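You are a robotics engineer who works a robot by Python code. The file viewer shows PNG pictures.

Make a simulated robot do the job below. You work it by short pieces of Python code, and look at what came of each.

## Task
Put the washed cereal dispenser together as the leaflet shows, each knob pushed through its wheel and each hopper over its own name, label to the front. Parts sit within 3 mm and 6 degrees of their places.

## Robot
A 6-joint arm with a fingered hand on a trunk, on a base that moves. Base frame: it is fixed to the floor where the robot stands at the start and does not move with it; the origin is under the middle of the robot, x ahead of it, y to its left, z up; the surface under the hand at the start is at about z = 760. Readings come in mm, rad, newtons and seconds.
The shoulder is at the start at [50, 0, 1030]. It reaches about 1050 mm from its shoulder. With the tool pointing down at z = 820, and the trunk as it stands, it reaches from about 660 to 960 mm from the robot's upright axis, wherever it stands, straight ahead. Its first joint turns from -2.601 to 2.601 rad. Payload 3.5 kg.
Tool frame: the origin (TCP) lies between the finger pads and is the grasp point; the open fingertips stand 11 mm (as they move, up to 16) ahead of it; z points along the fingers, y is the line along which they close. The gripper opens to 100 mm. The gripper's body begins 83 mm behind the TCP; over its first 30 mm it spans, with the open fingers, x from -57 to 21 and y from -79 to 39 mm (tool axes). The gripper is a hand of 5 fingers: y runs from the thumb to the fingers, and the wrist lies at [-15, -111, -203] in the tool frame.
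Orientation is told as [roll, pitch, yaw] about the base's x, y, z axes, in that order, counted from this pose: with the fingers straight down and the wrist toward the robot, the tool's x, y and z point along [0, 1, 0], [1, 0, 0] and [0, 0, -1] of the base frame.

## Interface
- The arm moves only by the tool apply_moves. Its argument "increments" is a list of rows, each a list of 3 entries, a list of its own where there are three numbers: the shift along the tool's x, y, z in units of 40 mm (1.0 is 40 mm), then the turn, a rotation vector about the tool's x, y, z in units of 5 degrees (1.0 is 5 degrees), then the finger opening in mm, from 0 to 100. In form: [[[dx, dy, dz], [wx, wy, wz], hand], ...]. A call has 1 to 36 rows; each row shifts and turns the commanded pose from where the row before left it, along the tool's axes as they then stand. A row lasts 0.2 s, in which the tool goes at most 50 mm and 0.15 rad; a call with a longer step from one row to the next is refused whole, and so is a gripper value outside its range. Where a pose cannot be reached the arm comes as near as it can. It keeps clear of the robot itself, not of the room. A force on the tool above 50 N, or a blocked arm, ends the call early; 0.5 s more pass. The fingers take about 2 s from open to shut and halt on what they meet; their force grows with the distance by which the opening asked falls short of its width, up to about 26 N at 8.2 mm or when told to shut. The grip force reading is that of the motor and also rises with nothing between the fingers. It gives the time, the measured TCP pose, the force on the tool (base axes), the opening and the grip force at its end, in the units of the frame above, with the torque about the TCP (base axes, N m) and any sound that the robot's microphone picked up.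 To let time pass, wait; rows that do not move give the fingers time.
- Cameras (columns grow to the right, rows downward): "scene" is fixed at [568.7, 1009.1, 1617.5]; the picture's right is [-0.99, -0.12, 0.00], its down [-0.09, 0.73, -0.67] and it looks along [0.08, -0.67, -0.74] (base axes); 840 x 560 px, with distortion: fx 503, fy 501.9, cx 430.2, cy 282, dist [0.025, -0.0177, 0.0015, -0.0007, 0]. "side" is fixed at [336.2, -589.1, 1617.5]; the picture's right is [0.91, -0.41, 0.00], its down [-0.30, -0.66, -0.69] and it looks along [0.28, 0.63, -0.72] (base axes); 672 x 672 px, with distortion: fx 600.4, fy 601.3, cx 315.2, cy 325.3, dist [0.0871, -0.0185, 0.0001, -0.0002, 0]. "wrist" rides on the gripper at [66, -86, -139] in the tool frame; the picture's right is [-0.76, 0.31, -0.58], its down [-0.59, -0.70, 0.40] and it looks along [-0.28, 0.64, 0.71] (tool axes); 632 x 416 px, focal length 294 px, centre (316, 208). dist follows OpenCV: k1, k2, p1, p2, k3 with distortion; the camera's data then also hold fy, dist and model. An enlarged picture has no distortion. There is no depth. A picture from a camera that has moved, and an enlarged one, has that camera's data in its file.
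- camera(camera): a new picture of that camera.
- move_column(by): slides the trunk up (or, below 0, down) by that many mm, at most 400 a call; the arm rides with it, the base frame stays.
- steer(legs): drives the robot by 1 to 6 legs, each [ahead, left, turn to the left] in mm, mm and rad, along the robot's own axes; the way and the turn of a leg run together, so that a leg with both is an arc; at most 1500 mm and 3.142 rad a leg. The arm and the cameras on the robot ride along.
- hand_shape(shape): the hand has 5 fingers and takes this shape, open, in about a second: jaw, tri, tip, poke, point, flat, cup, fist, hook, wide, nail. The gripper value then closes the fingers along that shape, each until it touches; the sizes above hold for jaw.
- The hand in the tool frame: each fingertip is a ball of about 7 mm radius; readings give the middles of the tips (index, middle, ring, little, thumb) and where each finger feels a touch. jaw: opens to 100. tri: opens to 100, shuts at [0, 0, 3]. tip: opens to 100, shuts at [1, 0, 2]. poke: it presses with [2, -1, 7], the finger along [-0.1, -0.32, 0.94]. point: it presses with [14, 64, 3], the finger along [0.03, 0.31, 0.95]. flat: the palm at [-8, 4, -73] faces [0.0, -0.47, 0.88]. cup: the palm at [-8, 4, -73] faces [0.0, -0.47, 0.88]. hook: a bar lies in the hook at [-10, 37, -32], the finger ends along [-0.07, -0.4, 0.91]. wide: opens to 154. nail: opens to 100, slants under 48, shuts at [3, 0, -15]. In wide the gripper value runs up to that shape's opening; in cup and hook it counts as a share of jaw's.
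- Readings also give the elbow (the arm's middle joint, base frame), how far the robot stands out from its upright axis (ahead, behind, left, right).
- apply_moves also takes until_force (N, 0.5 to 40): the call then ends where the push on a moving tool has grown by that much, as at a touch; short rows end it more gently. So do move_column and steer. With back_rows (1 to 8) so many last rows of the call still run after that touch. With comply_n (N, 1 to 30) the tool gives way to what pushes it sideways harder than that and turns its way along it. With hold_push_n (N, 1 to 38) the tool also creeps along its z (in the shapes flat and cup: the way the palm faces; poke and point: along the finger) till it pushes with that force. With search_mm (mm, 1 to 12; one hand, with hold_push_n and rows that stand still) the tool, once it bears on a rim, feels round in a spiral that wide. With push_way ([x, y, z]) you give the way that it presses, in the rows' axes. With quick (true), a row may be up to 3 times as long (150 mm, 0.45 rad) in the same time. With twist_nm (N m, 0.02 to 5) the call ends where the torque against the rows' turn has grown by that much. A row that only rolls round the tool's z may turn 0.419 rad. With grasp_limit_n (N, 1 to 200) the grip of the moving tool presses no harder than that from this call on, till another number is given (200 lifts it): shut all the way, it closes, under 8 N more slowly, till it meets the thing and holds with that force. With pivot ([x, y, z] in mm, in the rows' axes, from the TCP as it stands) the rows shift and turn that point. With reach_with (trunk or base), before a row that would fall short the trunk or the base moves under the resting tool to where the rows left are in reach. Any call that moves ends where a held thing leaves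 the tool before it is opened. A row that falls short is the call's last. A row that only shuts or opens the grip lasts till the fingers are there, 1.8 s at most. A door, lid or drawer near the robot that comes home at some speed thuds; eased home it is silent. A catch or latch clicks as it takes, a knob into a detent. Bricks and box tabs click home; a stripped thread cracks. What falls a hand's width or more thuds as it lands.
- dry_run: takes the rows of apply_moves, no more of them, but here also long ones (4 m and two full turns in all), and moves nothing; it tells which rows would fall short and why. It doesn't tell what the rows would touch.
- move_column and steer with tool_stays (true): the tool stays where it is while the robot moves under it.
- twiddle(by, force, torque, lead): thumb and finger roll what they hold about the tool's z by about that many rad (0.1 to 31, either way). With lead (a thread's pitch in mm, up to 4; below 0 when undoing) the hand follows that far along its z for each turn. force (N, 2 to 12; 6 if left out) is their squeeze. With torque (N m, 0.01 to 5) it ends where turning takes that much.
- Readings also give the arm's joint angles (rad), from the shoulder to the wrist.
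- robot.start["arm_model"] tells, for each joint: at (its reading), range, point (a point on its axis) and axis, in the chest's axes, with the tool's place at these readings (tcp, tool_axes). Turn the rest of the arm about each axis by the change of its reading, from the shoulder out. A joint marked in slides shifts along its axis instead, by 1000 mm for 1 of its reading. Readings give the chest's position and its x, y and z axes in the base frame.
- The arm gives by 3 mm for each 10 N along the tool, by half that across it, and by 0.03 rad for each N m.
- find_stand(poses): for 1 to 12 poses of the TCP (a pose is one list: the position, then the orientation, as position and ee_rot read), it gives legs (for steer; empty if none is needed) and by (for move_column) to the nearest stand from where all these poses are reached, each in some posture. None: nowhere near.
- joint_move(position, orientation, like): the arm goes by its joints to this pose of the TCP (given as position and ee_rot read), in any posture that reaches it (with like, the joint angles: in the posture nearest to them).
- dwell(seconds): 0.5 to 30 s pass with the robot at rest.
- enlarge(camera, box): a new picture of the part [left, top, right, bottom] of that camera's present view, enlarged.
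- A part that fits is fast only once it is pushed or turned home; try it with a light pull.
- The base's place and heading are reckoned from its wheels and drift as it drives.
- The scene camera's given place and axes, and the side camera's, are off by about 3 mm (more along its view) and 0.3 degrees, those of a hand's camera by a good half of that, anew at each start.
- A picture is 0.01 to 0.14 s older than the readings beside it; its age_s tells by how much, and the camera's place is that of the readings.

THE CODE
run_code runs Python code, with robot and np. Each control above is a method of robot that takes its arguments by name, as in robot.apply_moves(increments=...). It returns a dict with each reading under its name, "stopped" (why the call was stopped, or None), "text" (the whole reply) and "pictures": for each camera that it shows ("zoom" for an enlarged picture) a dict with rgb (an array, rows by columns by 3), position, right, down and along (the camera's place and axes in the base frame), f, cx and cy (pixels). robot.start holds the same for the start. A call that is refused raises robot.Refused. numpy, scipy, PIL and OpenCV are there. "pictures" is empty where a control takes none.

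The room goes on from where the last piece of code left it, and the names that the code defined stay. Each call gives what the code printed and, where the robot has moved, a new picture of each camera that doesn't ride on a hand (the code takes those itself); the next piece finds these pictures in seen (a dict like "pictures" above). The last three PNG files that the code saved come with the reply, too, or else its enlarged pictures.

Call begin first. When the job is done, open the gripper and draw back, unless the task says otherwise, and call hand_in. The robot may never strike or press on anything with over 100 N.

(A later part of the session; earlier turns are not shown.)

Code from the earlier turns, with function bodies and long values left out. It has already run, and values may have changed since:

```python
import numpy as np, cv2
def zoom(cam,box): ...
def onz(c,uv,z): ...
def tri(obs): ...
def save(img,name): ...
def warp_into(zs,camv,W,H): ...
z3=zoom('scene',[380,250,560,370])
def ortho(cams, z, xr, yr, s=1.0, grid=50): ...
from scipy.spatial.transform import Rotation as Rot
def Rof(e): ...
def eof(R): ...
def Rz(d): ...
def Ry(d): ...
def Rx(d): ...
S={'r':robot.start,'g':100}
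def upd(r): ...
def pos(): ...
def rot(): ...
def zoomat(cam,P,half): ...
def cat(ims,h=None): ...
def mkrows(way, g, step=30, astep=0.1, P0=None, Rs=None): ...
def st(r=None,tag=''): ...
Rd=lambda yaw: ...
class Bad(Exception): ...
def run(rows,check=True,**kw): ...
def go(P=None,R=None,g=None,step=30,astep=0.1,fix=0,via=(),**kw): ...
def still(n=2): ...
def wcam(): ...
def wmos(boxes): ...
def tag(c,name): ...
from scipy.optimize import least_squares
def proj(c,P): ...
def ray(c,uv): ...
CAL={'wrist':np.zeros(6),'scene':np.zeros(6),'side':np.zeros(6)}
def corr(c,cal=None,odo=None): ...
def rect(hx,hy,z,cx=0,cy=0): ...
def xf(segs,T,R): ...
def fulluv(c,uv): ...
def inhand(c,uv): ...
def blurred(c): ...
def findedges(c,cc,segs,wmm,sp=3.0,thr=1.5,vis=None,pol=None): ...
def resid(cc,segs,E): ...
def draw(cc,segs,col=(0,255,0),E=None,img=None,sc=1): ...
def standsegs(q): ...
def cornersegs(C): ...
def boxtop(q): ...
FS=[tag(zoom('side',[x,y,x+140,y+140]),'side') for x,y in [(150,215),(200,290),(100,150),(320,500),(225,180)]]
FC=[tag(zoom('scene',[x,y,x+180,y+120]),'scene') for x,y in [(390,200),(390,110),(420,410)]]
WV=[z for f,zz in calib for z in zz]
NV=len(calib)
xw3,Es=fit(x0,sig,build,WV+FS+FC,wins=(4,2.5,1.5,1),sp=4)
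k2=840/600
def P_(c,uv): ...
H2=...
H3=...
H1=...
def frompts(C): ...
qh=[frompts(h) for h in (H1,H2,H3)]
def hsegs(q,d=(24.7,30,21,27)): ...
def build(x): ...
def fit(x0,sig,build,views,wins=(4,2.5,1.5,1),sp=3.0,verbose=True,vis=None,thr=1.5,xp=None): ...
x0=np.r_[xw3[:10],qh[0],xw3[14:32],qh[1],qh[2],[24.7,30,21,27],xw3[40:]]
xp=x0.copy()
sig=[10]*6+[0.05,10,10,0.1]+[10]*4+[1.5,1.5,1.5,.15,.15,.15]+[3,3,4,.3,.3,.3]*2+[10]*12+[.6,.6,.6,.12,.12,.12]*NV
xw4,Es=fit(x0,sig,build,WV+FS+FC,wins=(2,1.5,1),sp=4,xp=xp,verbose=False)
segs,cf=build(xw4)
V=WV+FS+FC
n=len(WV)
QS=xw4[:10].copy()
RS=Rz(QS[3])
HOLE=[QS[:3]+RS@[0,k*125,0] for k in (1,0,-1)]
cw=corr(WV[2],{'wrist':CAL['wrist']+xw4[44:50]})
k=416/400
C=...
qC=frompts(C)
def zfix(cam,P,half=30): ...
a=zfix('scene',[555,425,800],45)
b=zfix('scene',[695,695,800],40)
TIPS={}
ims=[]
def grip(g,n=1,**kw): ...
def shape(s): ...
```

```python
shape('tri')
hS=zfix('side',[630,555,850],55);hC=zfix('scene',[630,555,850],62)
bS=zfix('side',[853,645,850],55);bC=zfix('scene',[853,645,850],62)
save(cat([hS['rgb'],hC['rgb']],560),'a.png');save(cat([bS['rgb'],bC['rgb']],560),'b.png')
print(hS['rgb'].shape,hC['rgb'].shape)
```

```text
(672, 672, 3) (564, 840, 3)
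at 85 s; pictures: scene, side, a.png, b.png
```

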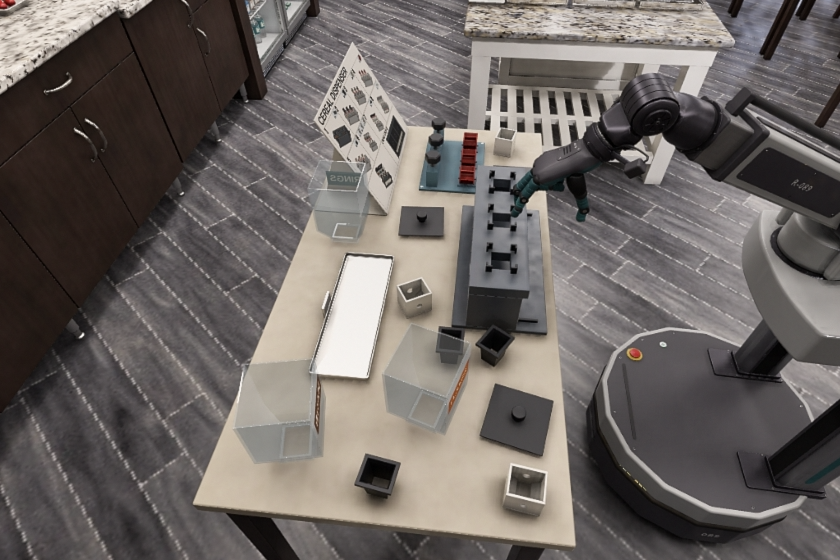

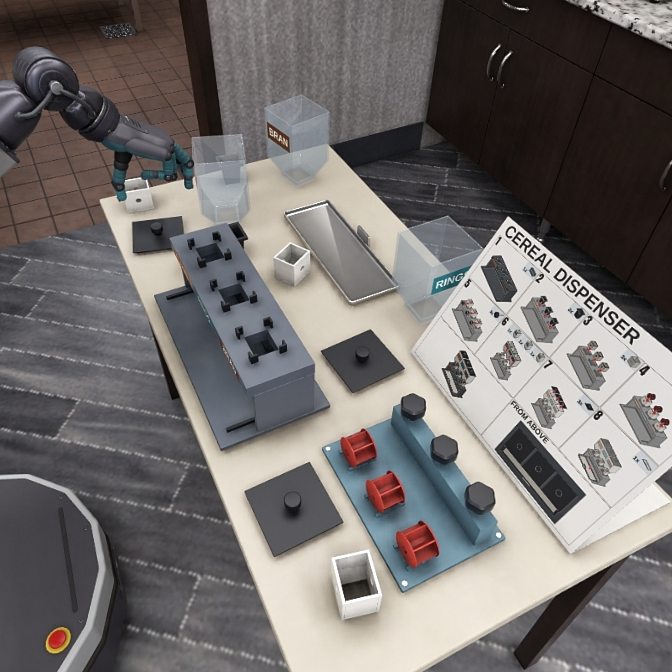

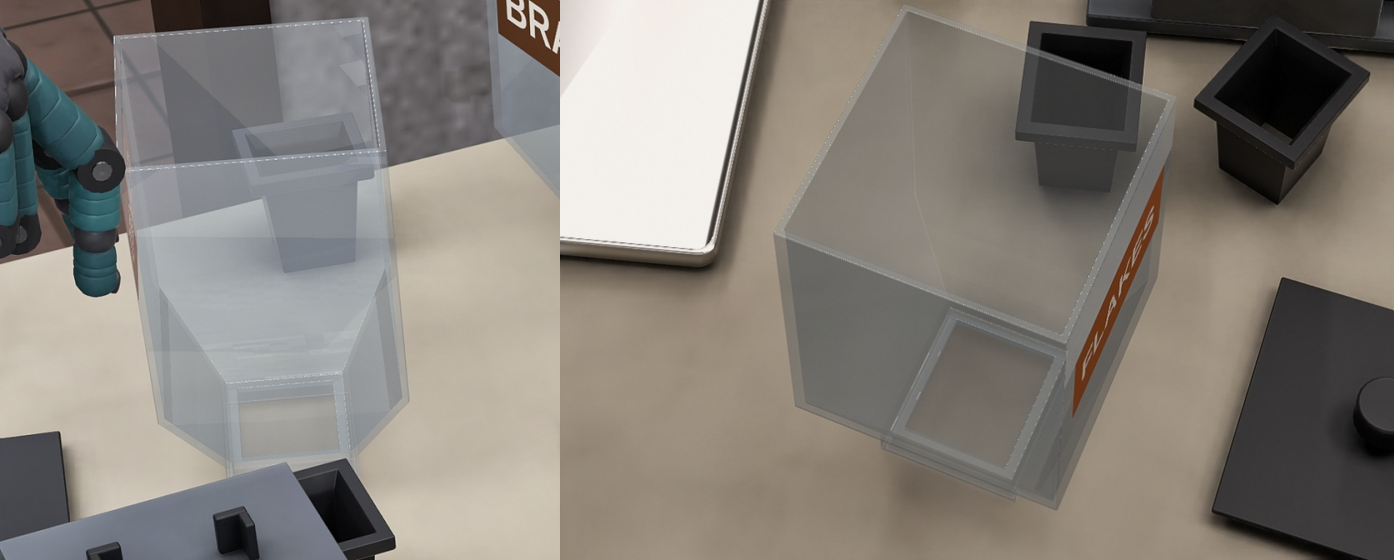

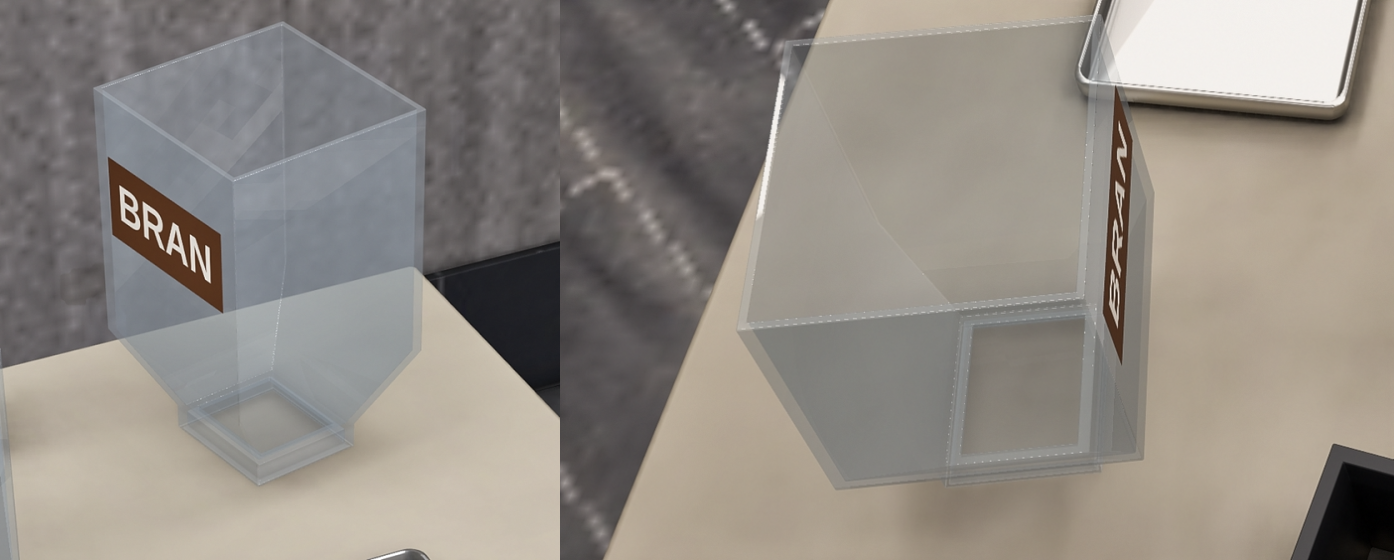

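```python
kS=672/560;kC=564/560
def T2(cS,cC,prs): return [tri([(corr(cS),(a*kS,b*kS)),(corr(cC),((c-560)*kC,d*kC))]) for (a,b),(c,d) in prs]
F=T2(hS,hC,[((113,36),(1065,343)),((367,17),(774,232)),((386,151),(904,5)),((127,170),(1176,95))]);print(F);qF=frompts(F)
B=T2(bS,bC,[((93,89),(1087,303)),((283,21),(737,329)),((426,109),(784,40)),((232,182),(1101,14))]);print(B);qB=frompts(B)
print(T2(bS,bC,[((107,329),(1143,460)),((180,428),(1100,470))]))
CD=(26,30,19.5,23.5)
def fitpose(q0,segf,views,sig=(5,5,5,5),wins=(3,2,1.2,0.8),verbose=True,**k):
    cs={id(c):corr(c) for c in views}
    return fit(q0,sig,lambda x:(segf(x),lambda c:cs[id(c)]),views,wins=wins,verbose=verbose,**k)
k=564/500
qA=frompts([onz(corr(b),((u-744)*k,v*k),815) for u,v in [(1045,141),(1262,198),(1202,392),(977,331)]])
qBc=frompts([onz(corr(z3),u,815) for u in [(274,358),(395,367),(385,484),(259,475)]])
x,Es=fitpose(np.r_[qA,CD],lambda x:hsegs(x[:4],x[4:]),[b],sig=[5,5,0.2,5,2,2,2,2]);print(x)
print(onz(corr(b),((1202-744)*k,392*k),815),[onz(corr(b),((1201-744)*k,401*k),z) for z in (811,810,809)])
save(draw(corr(b),hsegs(x[:4],x[4:]))[100:500,200:650],'a.png')
```

```text
[(array([591.43, 625.46, 938.23]), [0.3, 0.3]), (array([696.74, 595.96, 938.35]), [0.1, 0.1]), (array([667.64, 491.07, 937.74]), [0.0, 0.0]), (array([564.19, 519.08, 938.6 ]), [1.8, 1.8])]
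dims 108.27195472674184 109.32211133485829 [630.   557.89 938.23] -15.401589011156773
[(array([783.61, 688.84, 936.87]), [0.6, 0.6]), (array([890.58, 713.1 , 938.29]), [0.0, 0.0]), (array([916.39, 606.98, 938.17]), [0.3, 0.3]), (array([809.31, 581.54, 938.  ]), [0.2, 0.2])]
dims 109.77342201849278 109.87492918008013 [849.97 647.62 937.83] -76.43229567130199
[(array([783.81, 688.22, 812.82]), [0.3, 0.3]), (array([813.9 , 672.54, 757.93]), [0.2, 0.2])]
dims 51.24610681038872 59.72202777875352 [690.22 703.28 815.  ] 82.78882436211225
dims 51.62749258583082 60.19736872935798 [602.43 428.64 815.  ] -177.47652923617756
n,med [(132, 0.03)]
[690.34 703.17 815.    82.48  25.77  30.11  20.28  24.14]
[663.84 732.39 815.  ] [array([664.16, 733.23, 811.  ]), array([664.28, 732.89, 810.  ]), array([664.4 , 732.55, 809.  ])]
at 85 s; pictures: a.png
```

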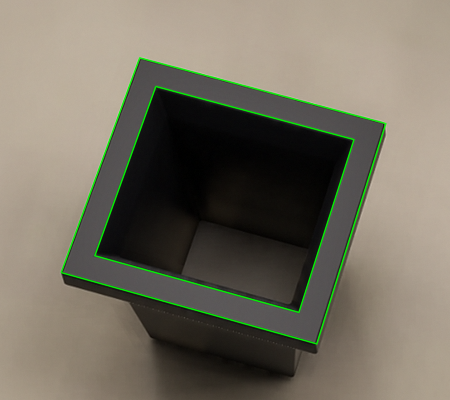

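```python
CD=(25.8,30.05,20.28,24.14)
csegs=lambda q:hsegs(q,CD)
def wz(P,half=70):
    c=tag(zoomat('wrist',P,half),'wrist');return c
def show(views,segs,name='a.png',h=450,Es=None):
    save(cat([draw(corr(c),segs,E=None if Es is None else Es[i]) for i,c in enumerate(views)],h),name)
qBc[3]=2.5
go([602.4,428.6,970],Rd(2.5),g=72)
go([602.4,428.6,850],fix=1,until_force=5);st()
w=wz(qBc[:3],70);w['poly']=None
x,Es=fitpose(qBc,csegs,[w]);print(x,pos())
show([w,zfix('scene',pos(),60),zfix('side',pos(),50)],csegs(x))
```

```text
p [601.7, 427.8, 851.2] e [-0.2  0.1  2.4] F [-0.1, 0.2, 0.2] op 70.8 gf 0.2 stop None
n,med [(17, 0.38)]
[601.91 426.28 816.66   7.15] [601.7 427.8 851.2]
at 92 s; pictures: scene, side, a.png
```

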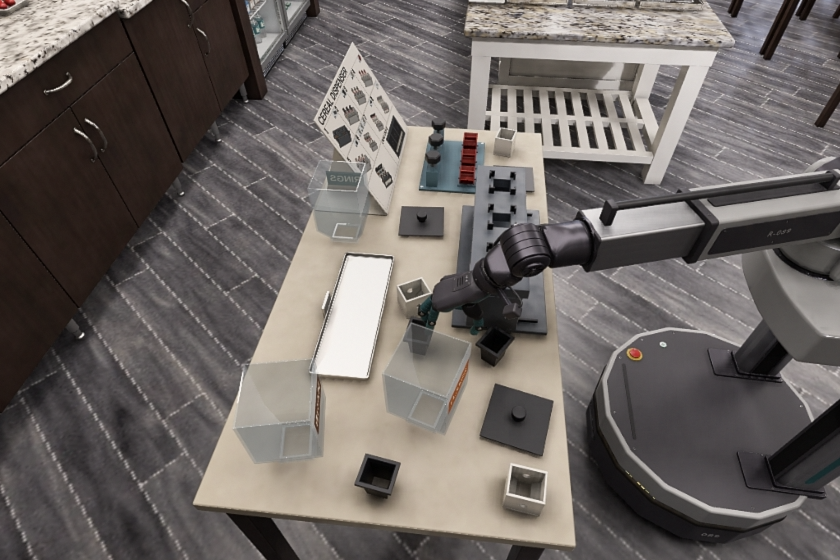

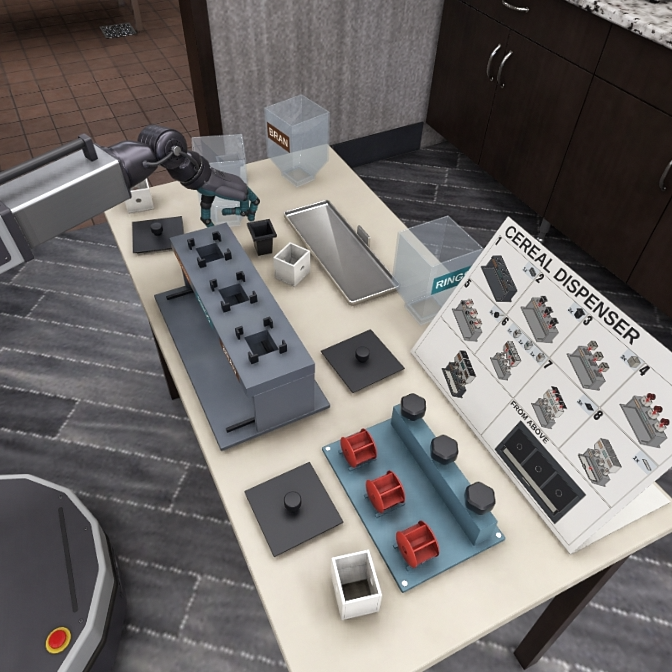

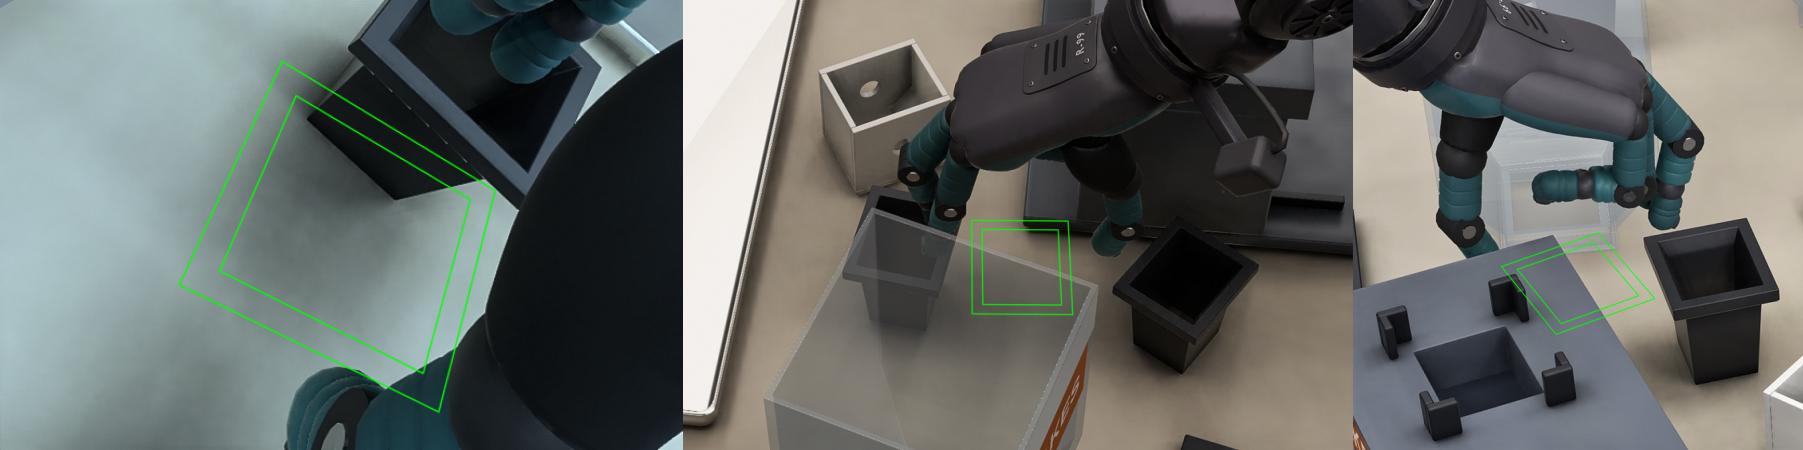

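```python
go([602,420,900]);still();st()
s=zfix('side',[665,425,815],30);c=zfix('scene',[665,425,815],35);w=wz([665,425,815],70);w['poly']=None
save(cat([s['rgb'],c['rgb'],w['rgb']],450),'a.png')
```

```text
p [604.2, 422.5, 898.2] e [-0.2  0.3  2.6] F [1.1, -0.9, -0.5] op 70.8 gf 0.0 stop None
at 94 s; pictures: scene, side, a.png
```

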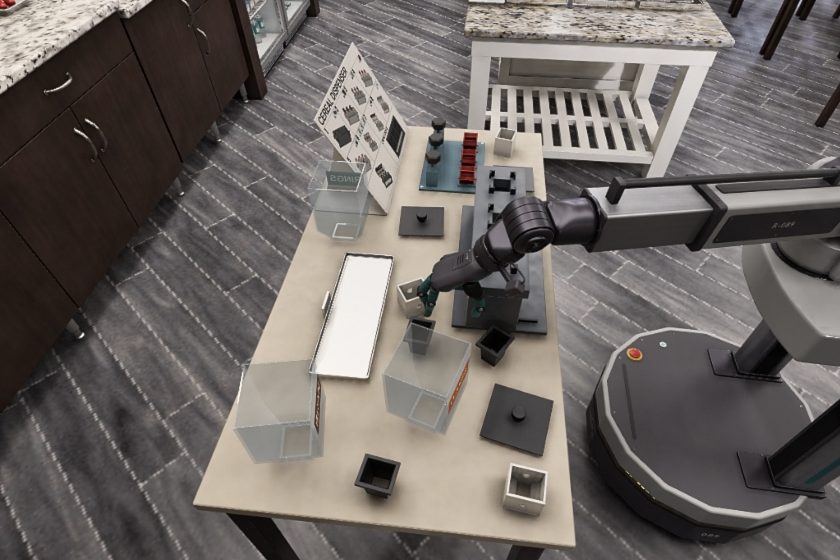

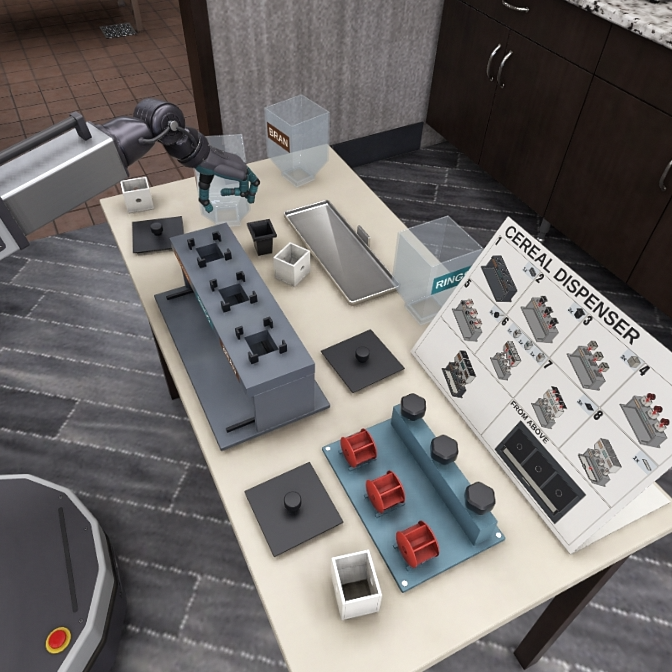

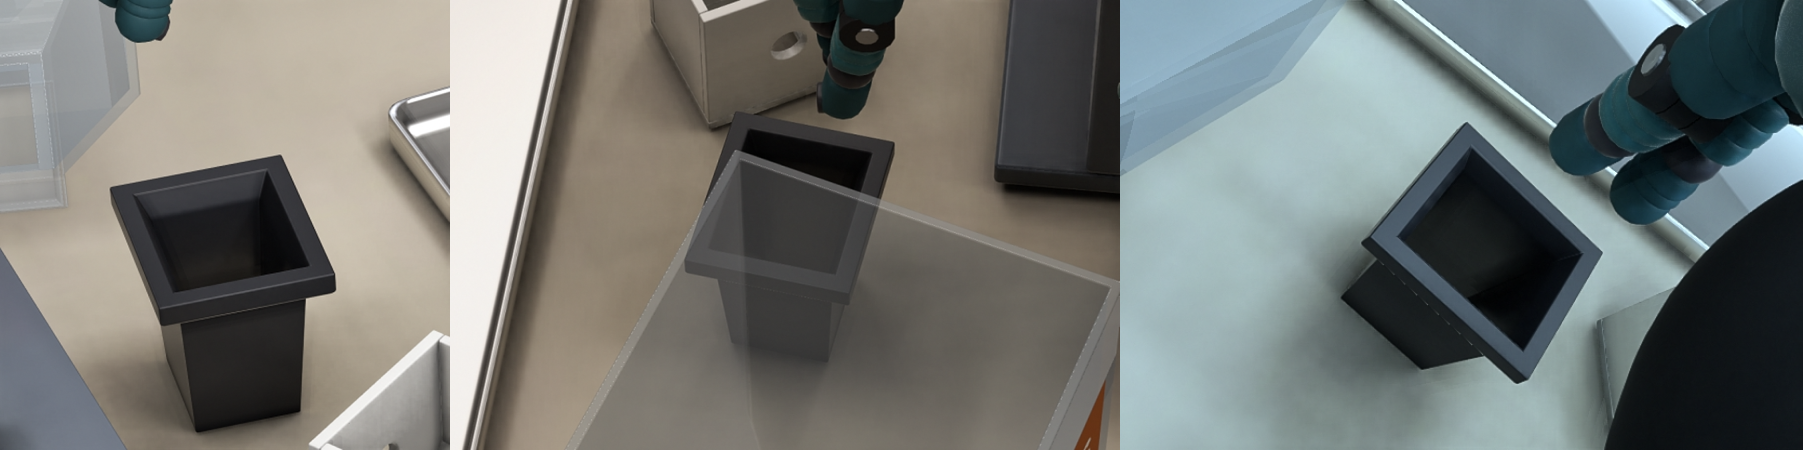

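```python
k=672/450
q=frompts([onz(corr(s),(u*k,v*k),815) for u,v in [(111,187),(281,155),(335,274),(160,309)]])
x,Es=fitpose(q,csegs,[s,c]);print(x)
x2,Es=fitpose(x,csegs,[w]);print(x2)
def wrapyaw(y,ref,per=180): return ref+(y-ref+per/2)%per-per/2
qBc=x.copy();qBc[3]=wrapyaw(x[3],0)
go([qBc[0],qBc[1],880],Rd(qBc[3]));go([qBc[0],qBc[1],850],fix=1,until_force=5);st()
w=wz(qBc[:3],70);w['poly']=None
x,Es=fitpose(qBc,csegs,[w]);print(x,pos())
show([w,zfix('scene',pos(),60),zfix('side',pos(),50)],csegs(x))
```

```text
dims 51.486524799912615 59.60482977352284 [665.79 416.5  815.  ] -6.238870078755835
n,med [(132, 0.13), (132, 0.15)]
[665.1  415.11 816.29  -6.28]
n,med [(132, 0.07)]
[665.59 414.43 816.44  -6.1 ]
 p [666.6, 416.3, 850.4] e [ 0.1  0.3 -6. ] F [0.6, 0.6, 0.0] op 70.8 gf 0.0 stop None
n,med [(125, 0.07)]
[665.88 414.71 815.96  -6.24] [666.6 416.3 850.4]
at 97 s; pictures: scene, side, a.png
```

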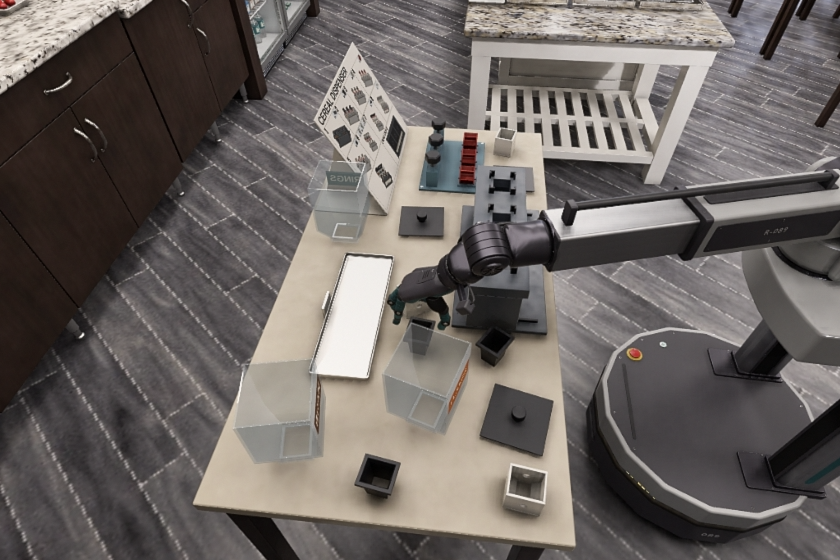

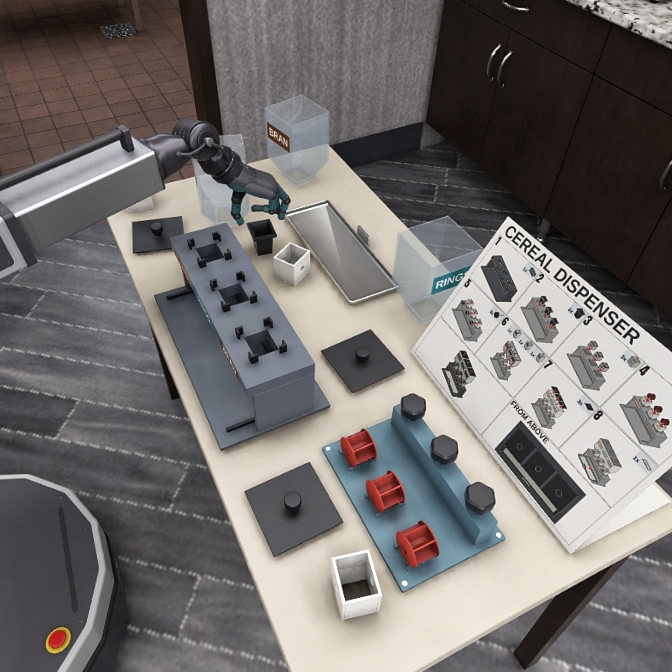

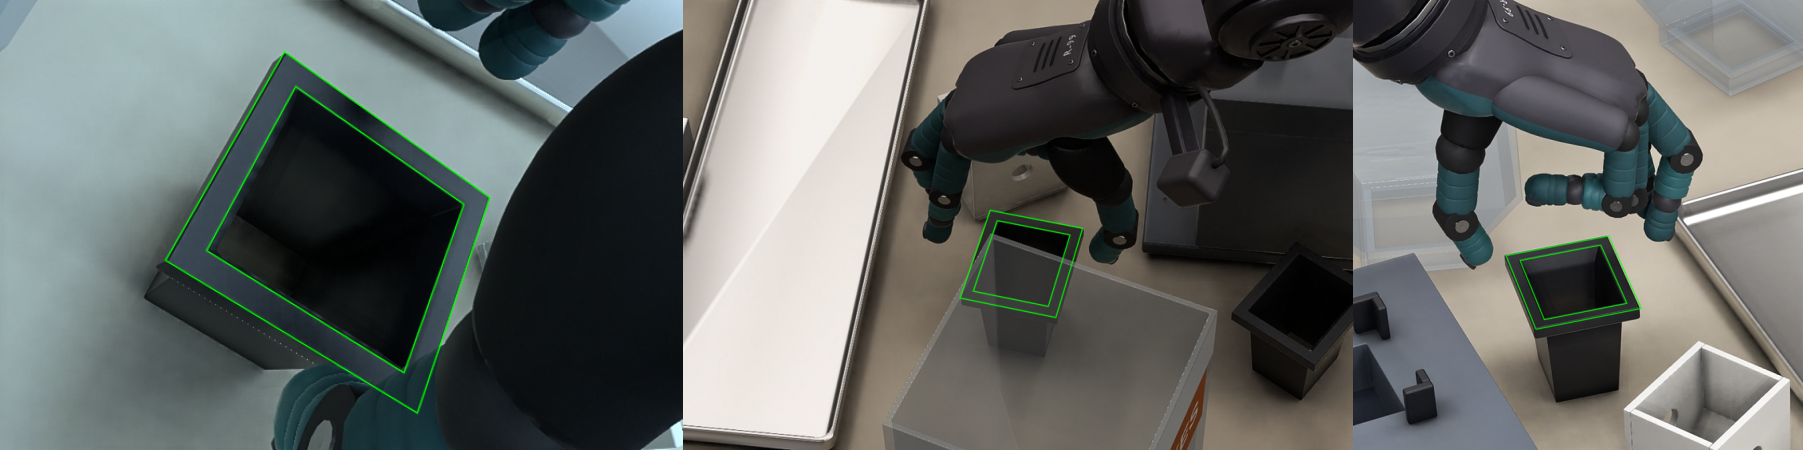

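```python
def touchinfo(r=None):
    r=r or S['r']
    return [l for l in r['text'].split('\n') if not l.startswith(('time','position','ee_rot','joint','elbow','trunk','robot x','stands','chest','shape','wrist_force','opening','gripper_force'))]
qBc=x.copy()
go([qBc[0],qBc[1],816.5],Rd(qBc[3]),step=8,fix=2,until_force=3);st()
grip(58,2);r=grip(40,1,grasp_limit_n=8);still(3);st();print(touchinfo())
w=wz(qBc[:3],80);w['poly']=None
x,Es=fitpose(qBc,csegs,[w]);print(x,pos())
show([w,zfix('scene',pos(),40),zfix('side',pos(),30)],csegs(x))
```

```text
p [668.0, 414.8, 815.3] e [ 0.1 -0.2 -6.4] F [-0.6, -1.0, -0.1] op 70.8 gf 0.0 stop None
 p [667.5, 414.9, 815.4] e [-0.2  0.2 -6.4] F [0.2, 0.8, 0.8] op 46.7 gf 8.2 stop None
['mean force: [0.64, 0.21, 0.89]', 'wrist_torque: [0.02, -0.05, -0.04]', 'fingertips: [[8.5, 30.2, 4.2], [-8.6, 29.7, 4.3], [-22.6, -19.9, -52.9], [-32.3, -18.3, -60.5], [-0.1, -33.4, 3.0]]', 'touch: [[7.5, 25.6, 4.0], [-8.4, 24.8, 3.3], -, -, [-0.6, -26.9, 3.5]]']
n,med [(88, 0.07)]
[666.52 414.3  815.48  -6.52] [667.5 414.9 815.4]
at 104 s; pictures: scene, side, a.png
```

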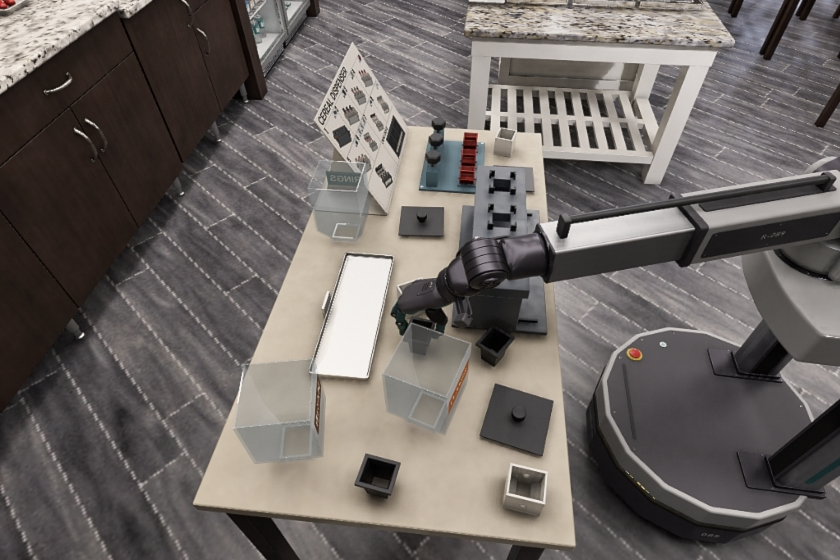

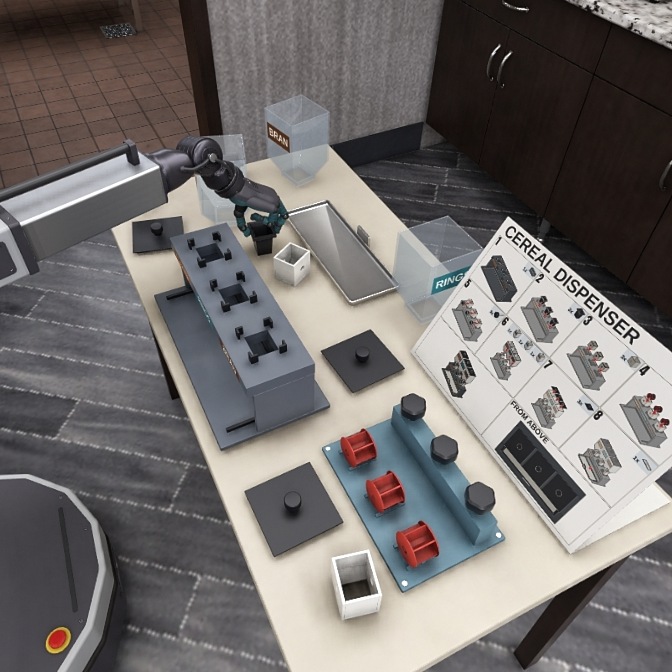

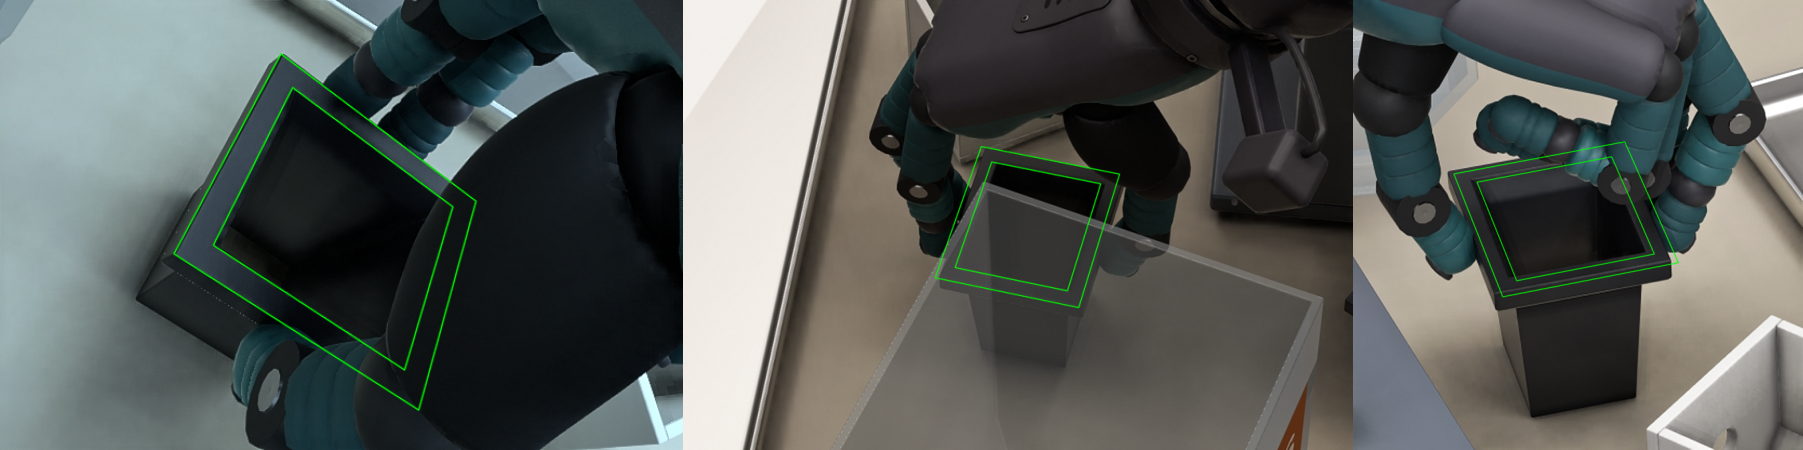

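```python
def R6(q): return Rz(q[3])@Ry(q[5])@Rx(q[4]) if len(q)>4 else Rz(q[3])
def loc(local): 
    L=np.array(local,float)
    return lambda q: xf(L,q[:3],R6(q))
CH_L=rect(CD[0],CD[1],0)+rect(CD[2],CD[3],0)
csegs=loc(CH_L)
def q_of(P,R):
    y,p,r=Rot.from_matrix(R).as_euler('ZYX',degrees=True);return np.r_[P,y,r,p]
def held_from(q): # part pose in tool frame
    return rot().T@(np.array(q[:3])-pos()), rot().T@R6(q)
def held_pred(h): return q_of(pos()+rot()@h[0],rot()@h[1])
HELD=held_from(x)
go(pos()+[0,-3,30],step=8);st()
go([650,390,1000]);go(HOLE[2]+[0,0,85],Rd(QS[3]));still();st();print(touchinfo())
q0=held_pred(HELD)
s=zfix('side',q0[:3]-[0,0,35],45);c=zfix('scene',q0[:3]-[0,0,35],35);w=wz(q0[:3]-[0,0,25],100);w['poly']=None
x,Es=fitpose(q0,csegs,[s,c],sig=[3,3,3,2,2,2]);print(q0,x)
xw_,_=fitpose(q0,csegs,[w],sig=[3,3,3,2,2,2]);print(xw_)
show([w,c,s],csegs(x))
```

```text
p [667.8, 411.9, 846.0] e [-0.1  0.3 -6.4] F [0.2, -0.4, -0.5] op 46.6 gf 7.7 stop None
 p [528.8, 34.7, 979.9] e [0.1 0.2 1.7] F [0.6, 0.4, 0.0] op 45.8 gf 7.9 stop None
['mean force: [0.15, 0.09, -0.2]', 'wrist_torque: [0.03, 0.0, -0.04]', 'fingertips: [[8.5, 30.2, 4.2], [-8.6, 29.7, 4.3], [-23.1, -19.4, -55.3], [-32.4, -17.3, -63.9], [-0.1, -33.4, 3.0]]', 'touch: [[8.5, 24.8, 3.7], [-9.4, 25.0, 3.8], -, -, [0.1, -26.2, 3.2]]']
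n,med [(116, 0.13), (132, 0.12)]
[527.91  33.97 979.98   1.62   0.29   0.  ] [527.35  33.72 979.88   1.34  -0.3    0.49]
n,med [(90, 0.16)]
[527.95  33.87 978.01   1.98   0.13   1.1 ]
at 111 s; pictures: scene, side, a.png
```

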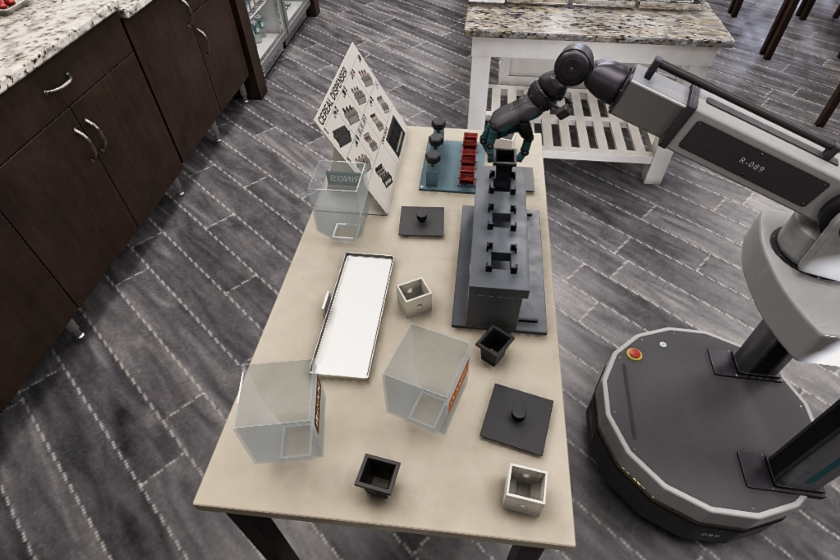

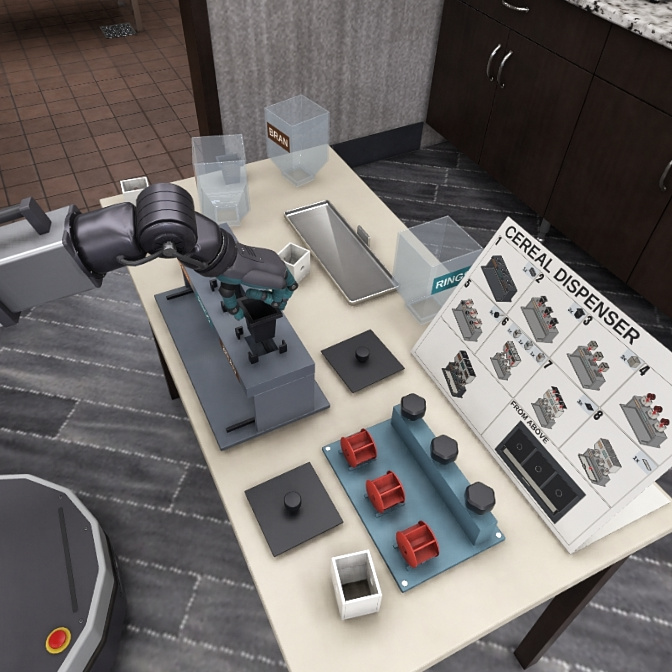

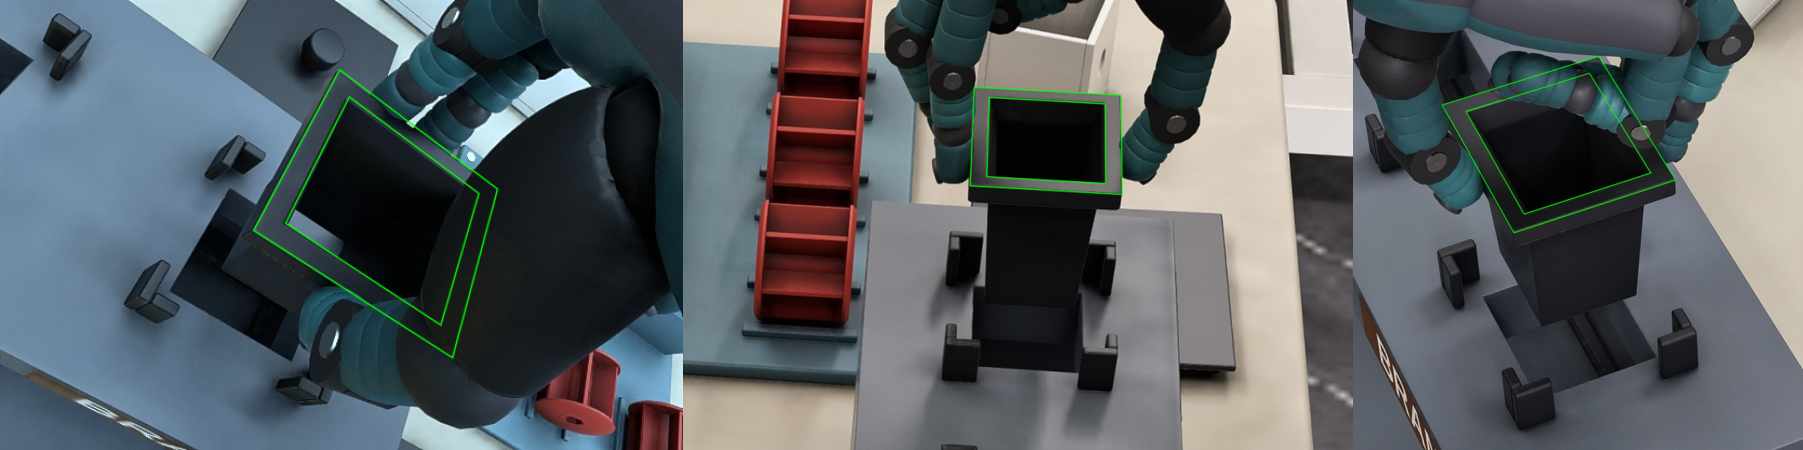

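```python
def measure(segf,q0,cams=('side','scene'),off=(0,0,-10),half=(35,28),sig=(3,3,3,2,2,2),wins=(2.5,1.5,1,0.7),vis=None):
    V=[]
    for cn in cams: V.append(zfix(cn,np.array(q0[:3])+off,half[0] if cn=='side' else half[1]))
    x,Es=fitpose(q0,segf,V,sig=sig,wins=wins,verbose=False,vis=vis)
    S['V']=V;S['E']=Es
    segs=segf(x);S['q']=[(len(E),round(float(np.median(abs(resid(corr(c),segs,E)))),2)) for c,E in zip(V,Es) if len(E)]
    return x
def moveheld(qnow,qt,rotate=True,step=8,**kw):
    # move so that part at qnow goes to qt
    dR=R6(qt)@R6(qnow).T if rotate else np.eye(3)
    P=np.array(qt[:3])+dR@(pos()-np.array(qnow[:3]))
    return go(P,dR@rot(),step=step,**kw)
def servo(segf,q,qt,n=3,tol=0.35,atol=0.5,**kw):
    for i in range(n):
        h=held_from(q); moveheld(q,qt); still(1)
        q=measure(segf,held_pred(h),**kw)
        e=q-np.array(qt); print(' err',e,S['q'],'F',S['r']['wrist_force'])
        if np.abs(e[:2]).max()<tol and abs(e[2])<1.5 and np.abs(e[3:]).max()<atol: break
    return q
def tgt(i,dz): return np.r_[HOLE[i]+[0,0,dz],QS[3],0,0]
x=servo(csegs,x,tgt(2,65),n=1)
x=servo(csegs,x,tgt(2,28),n=4)
w=wz(x[:3],80);w['poly']=None
show([w]+S['V'],csegs(x))
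```

```text
err [-1.69 -0.93  1.45 -0.17 -0.23  0.02] [(118, 0.12), (131, 0.1)] F [0.1, 0.8, -1.1]
 err [ 0.15  0.89  0.02 -0.2   0.4   0.11] [(111, 0.07), (132, 0.1)] F [-0.2, -0.8, -1.4]
 err [ 0.28  0.85 -0.85  0.34  0.23 -0.48] [(107, 0.12), (129, 0.1)] F [0.0, -0.8, 0.0]
 err [ 0.05 -0.68  0.82 -0.01 -0.2   0.16] [(109, 0.12), (132, 0.1)] F [-0.2, -1.1, -0.3]
 err [ 0.18 -0.11 -0.04 -0.   -0.15  0.22] [(114, 0.08), (131, 0.09)] F [-0.3, -0.6, -0.3]
at 117 s; pictures: scene, side, a.png
```

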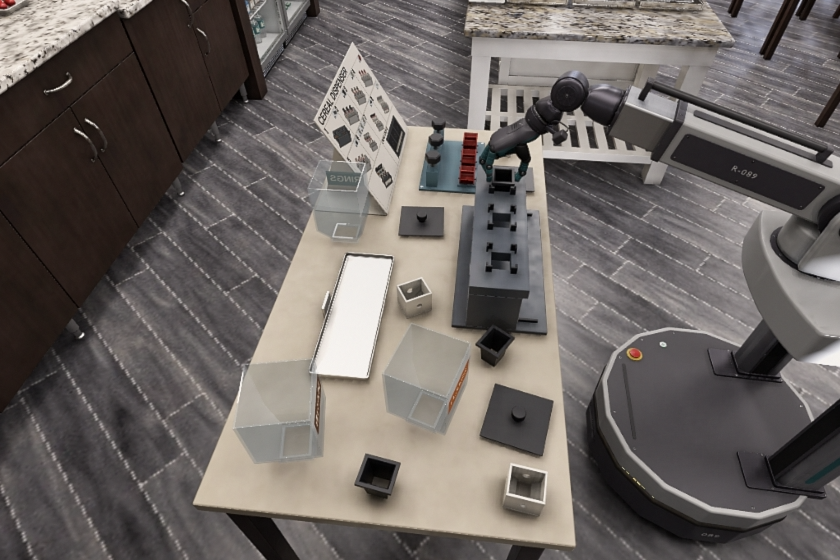

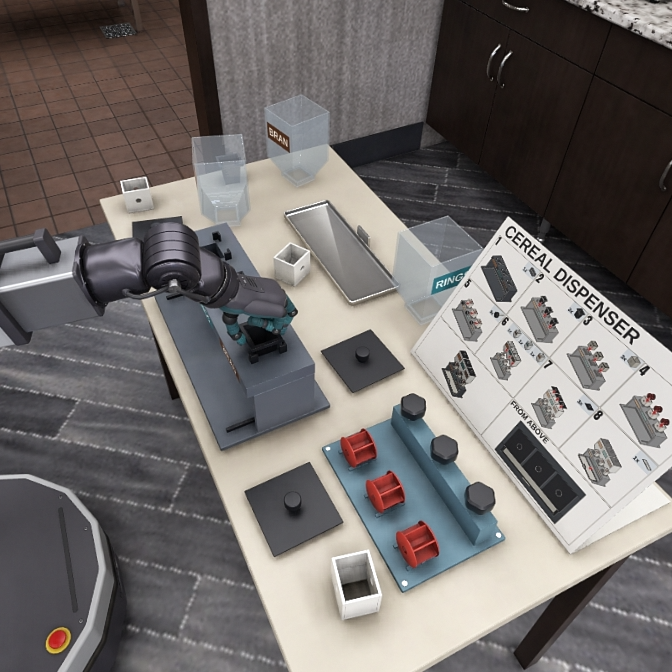

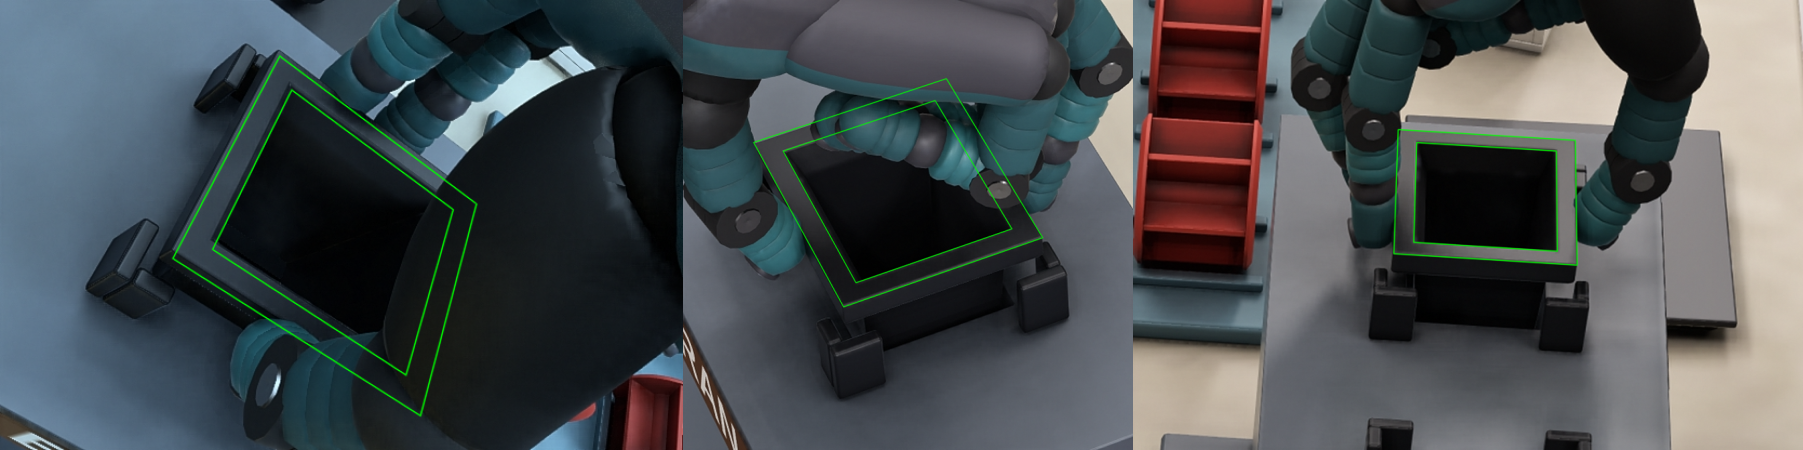

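```python
def rel(d,step=4,**kw):
    return run(mkrows([(pos()+np.array(d,float),None)],S['g'],step),check=False,**kw)
h=held_from(x)
rel([0,0,-19],step=2,until_force=3);st();print(touchinfo())
x=measure(csegs,held_pred(h));print(x-tgt(2,0),S['q'])
show(S['V'],csegs(x))
```

```text
p [527.1, 34.4, 912.9] e [ 0.1 -0.1  1.7] F [0.0, -1.1, -0.2] op 43.5 gf 8.0 stop stopped in row 9: the force on the tool changed by as much as was asked; the commanded pose now lies on the row's line, as far along as the tool got
['wrist_torque: [0.02, 0.02, -0.04]', 'fingertips: [[8.2, 29.0, 4.3], [-9.4, 29.1, 4.1], [-23.1, -19.4, -55.3], [-32.4, -17.3, -63.9], [-0.2, -33.8, 3.1]]', 'touch: [[9.2, 23.9, 4.3], [-9.0, 24.4, 3.9], -, -, [0.8, -29.2, 4.2]]', "stopped in row 9: the force on the tool changed by as much as was asked; the commanded pose now lies on the row's line, as far along as the tool got"]
[ 0.58  0.64 13.97  0.01 -0.54 -0.07] [(115, 0.13), (128, 0.1)]
at 119 s; pictures: scene, side, a.png
```

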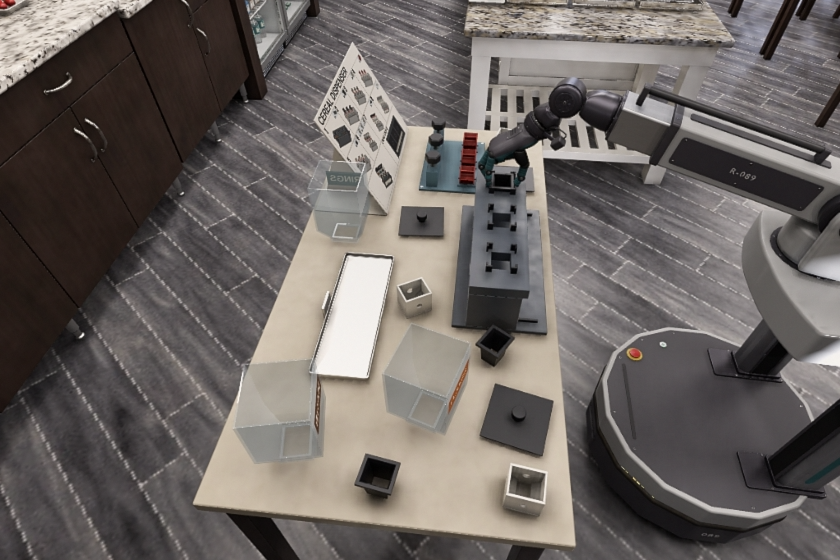

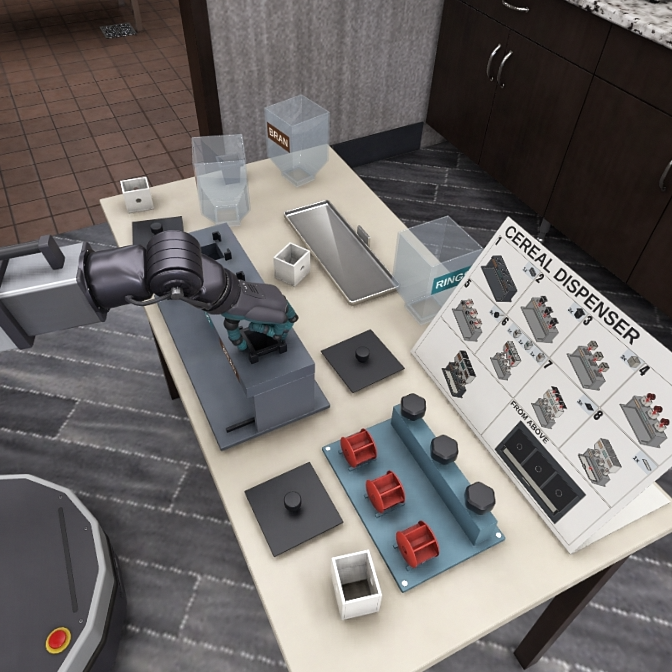

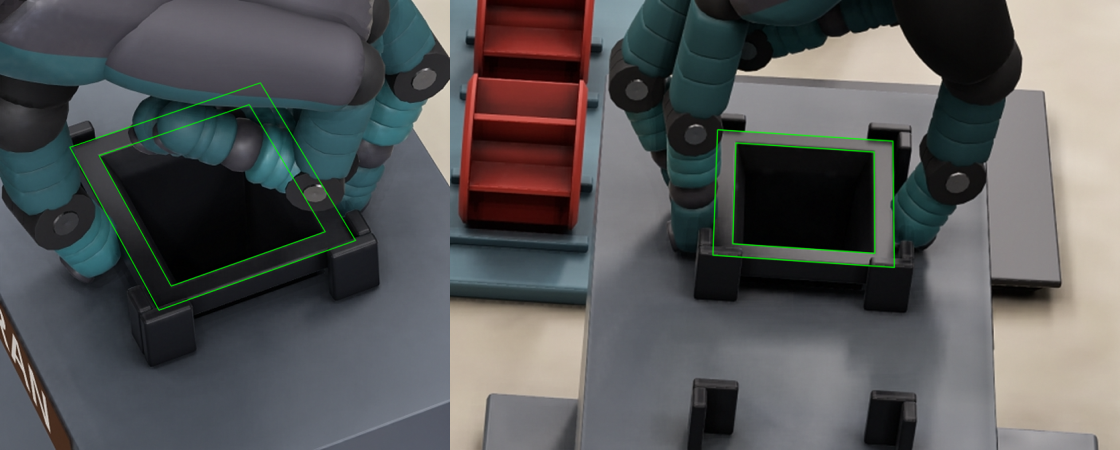

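```python
rel([0,0,-1.5]);grip(66,3);print(touchinfo());rel([0,0,25],step=8)
go(HOLE[2]+[0,0,90]);
x=measure(csegs,tgt(2,6),sig=(2,2,3,1,1,1));print(x-tgt(2,0),S['q'])
w=wz(x[:3],50);w['poly']=None
show([w]+S['V'],csegs(x))
```

```text
['mean force: [0.07, -0.33, 2.38]', 'wrist_torque: [0.02, 0.09, 0.01]', 'fingertips: [[8.1, 40.4, 4.2], [-9.1, 39.1, 3.9], [-23.9, -17.2, -40.3], [-33.0, -14.8, -48.8], [0.3, -43.0, 2.5]]', 'touch: [-, -, -, -, [3.8, -46.4, 12.2]]']
[0.62 0.14 7.97 0.13 0.15 0.04] [(123, 0.1), (119, 0.1)]
at 124 s; pictures: scene, side, a.png
```

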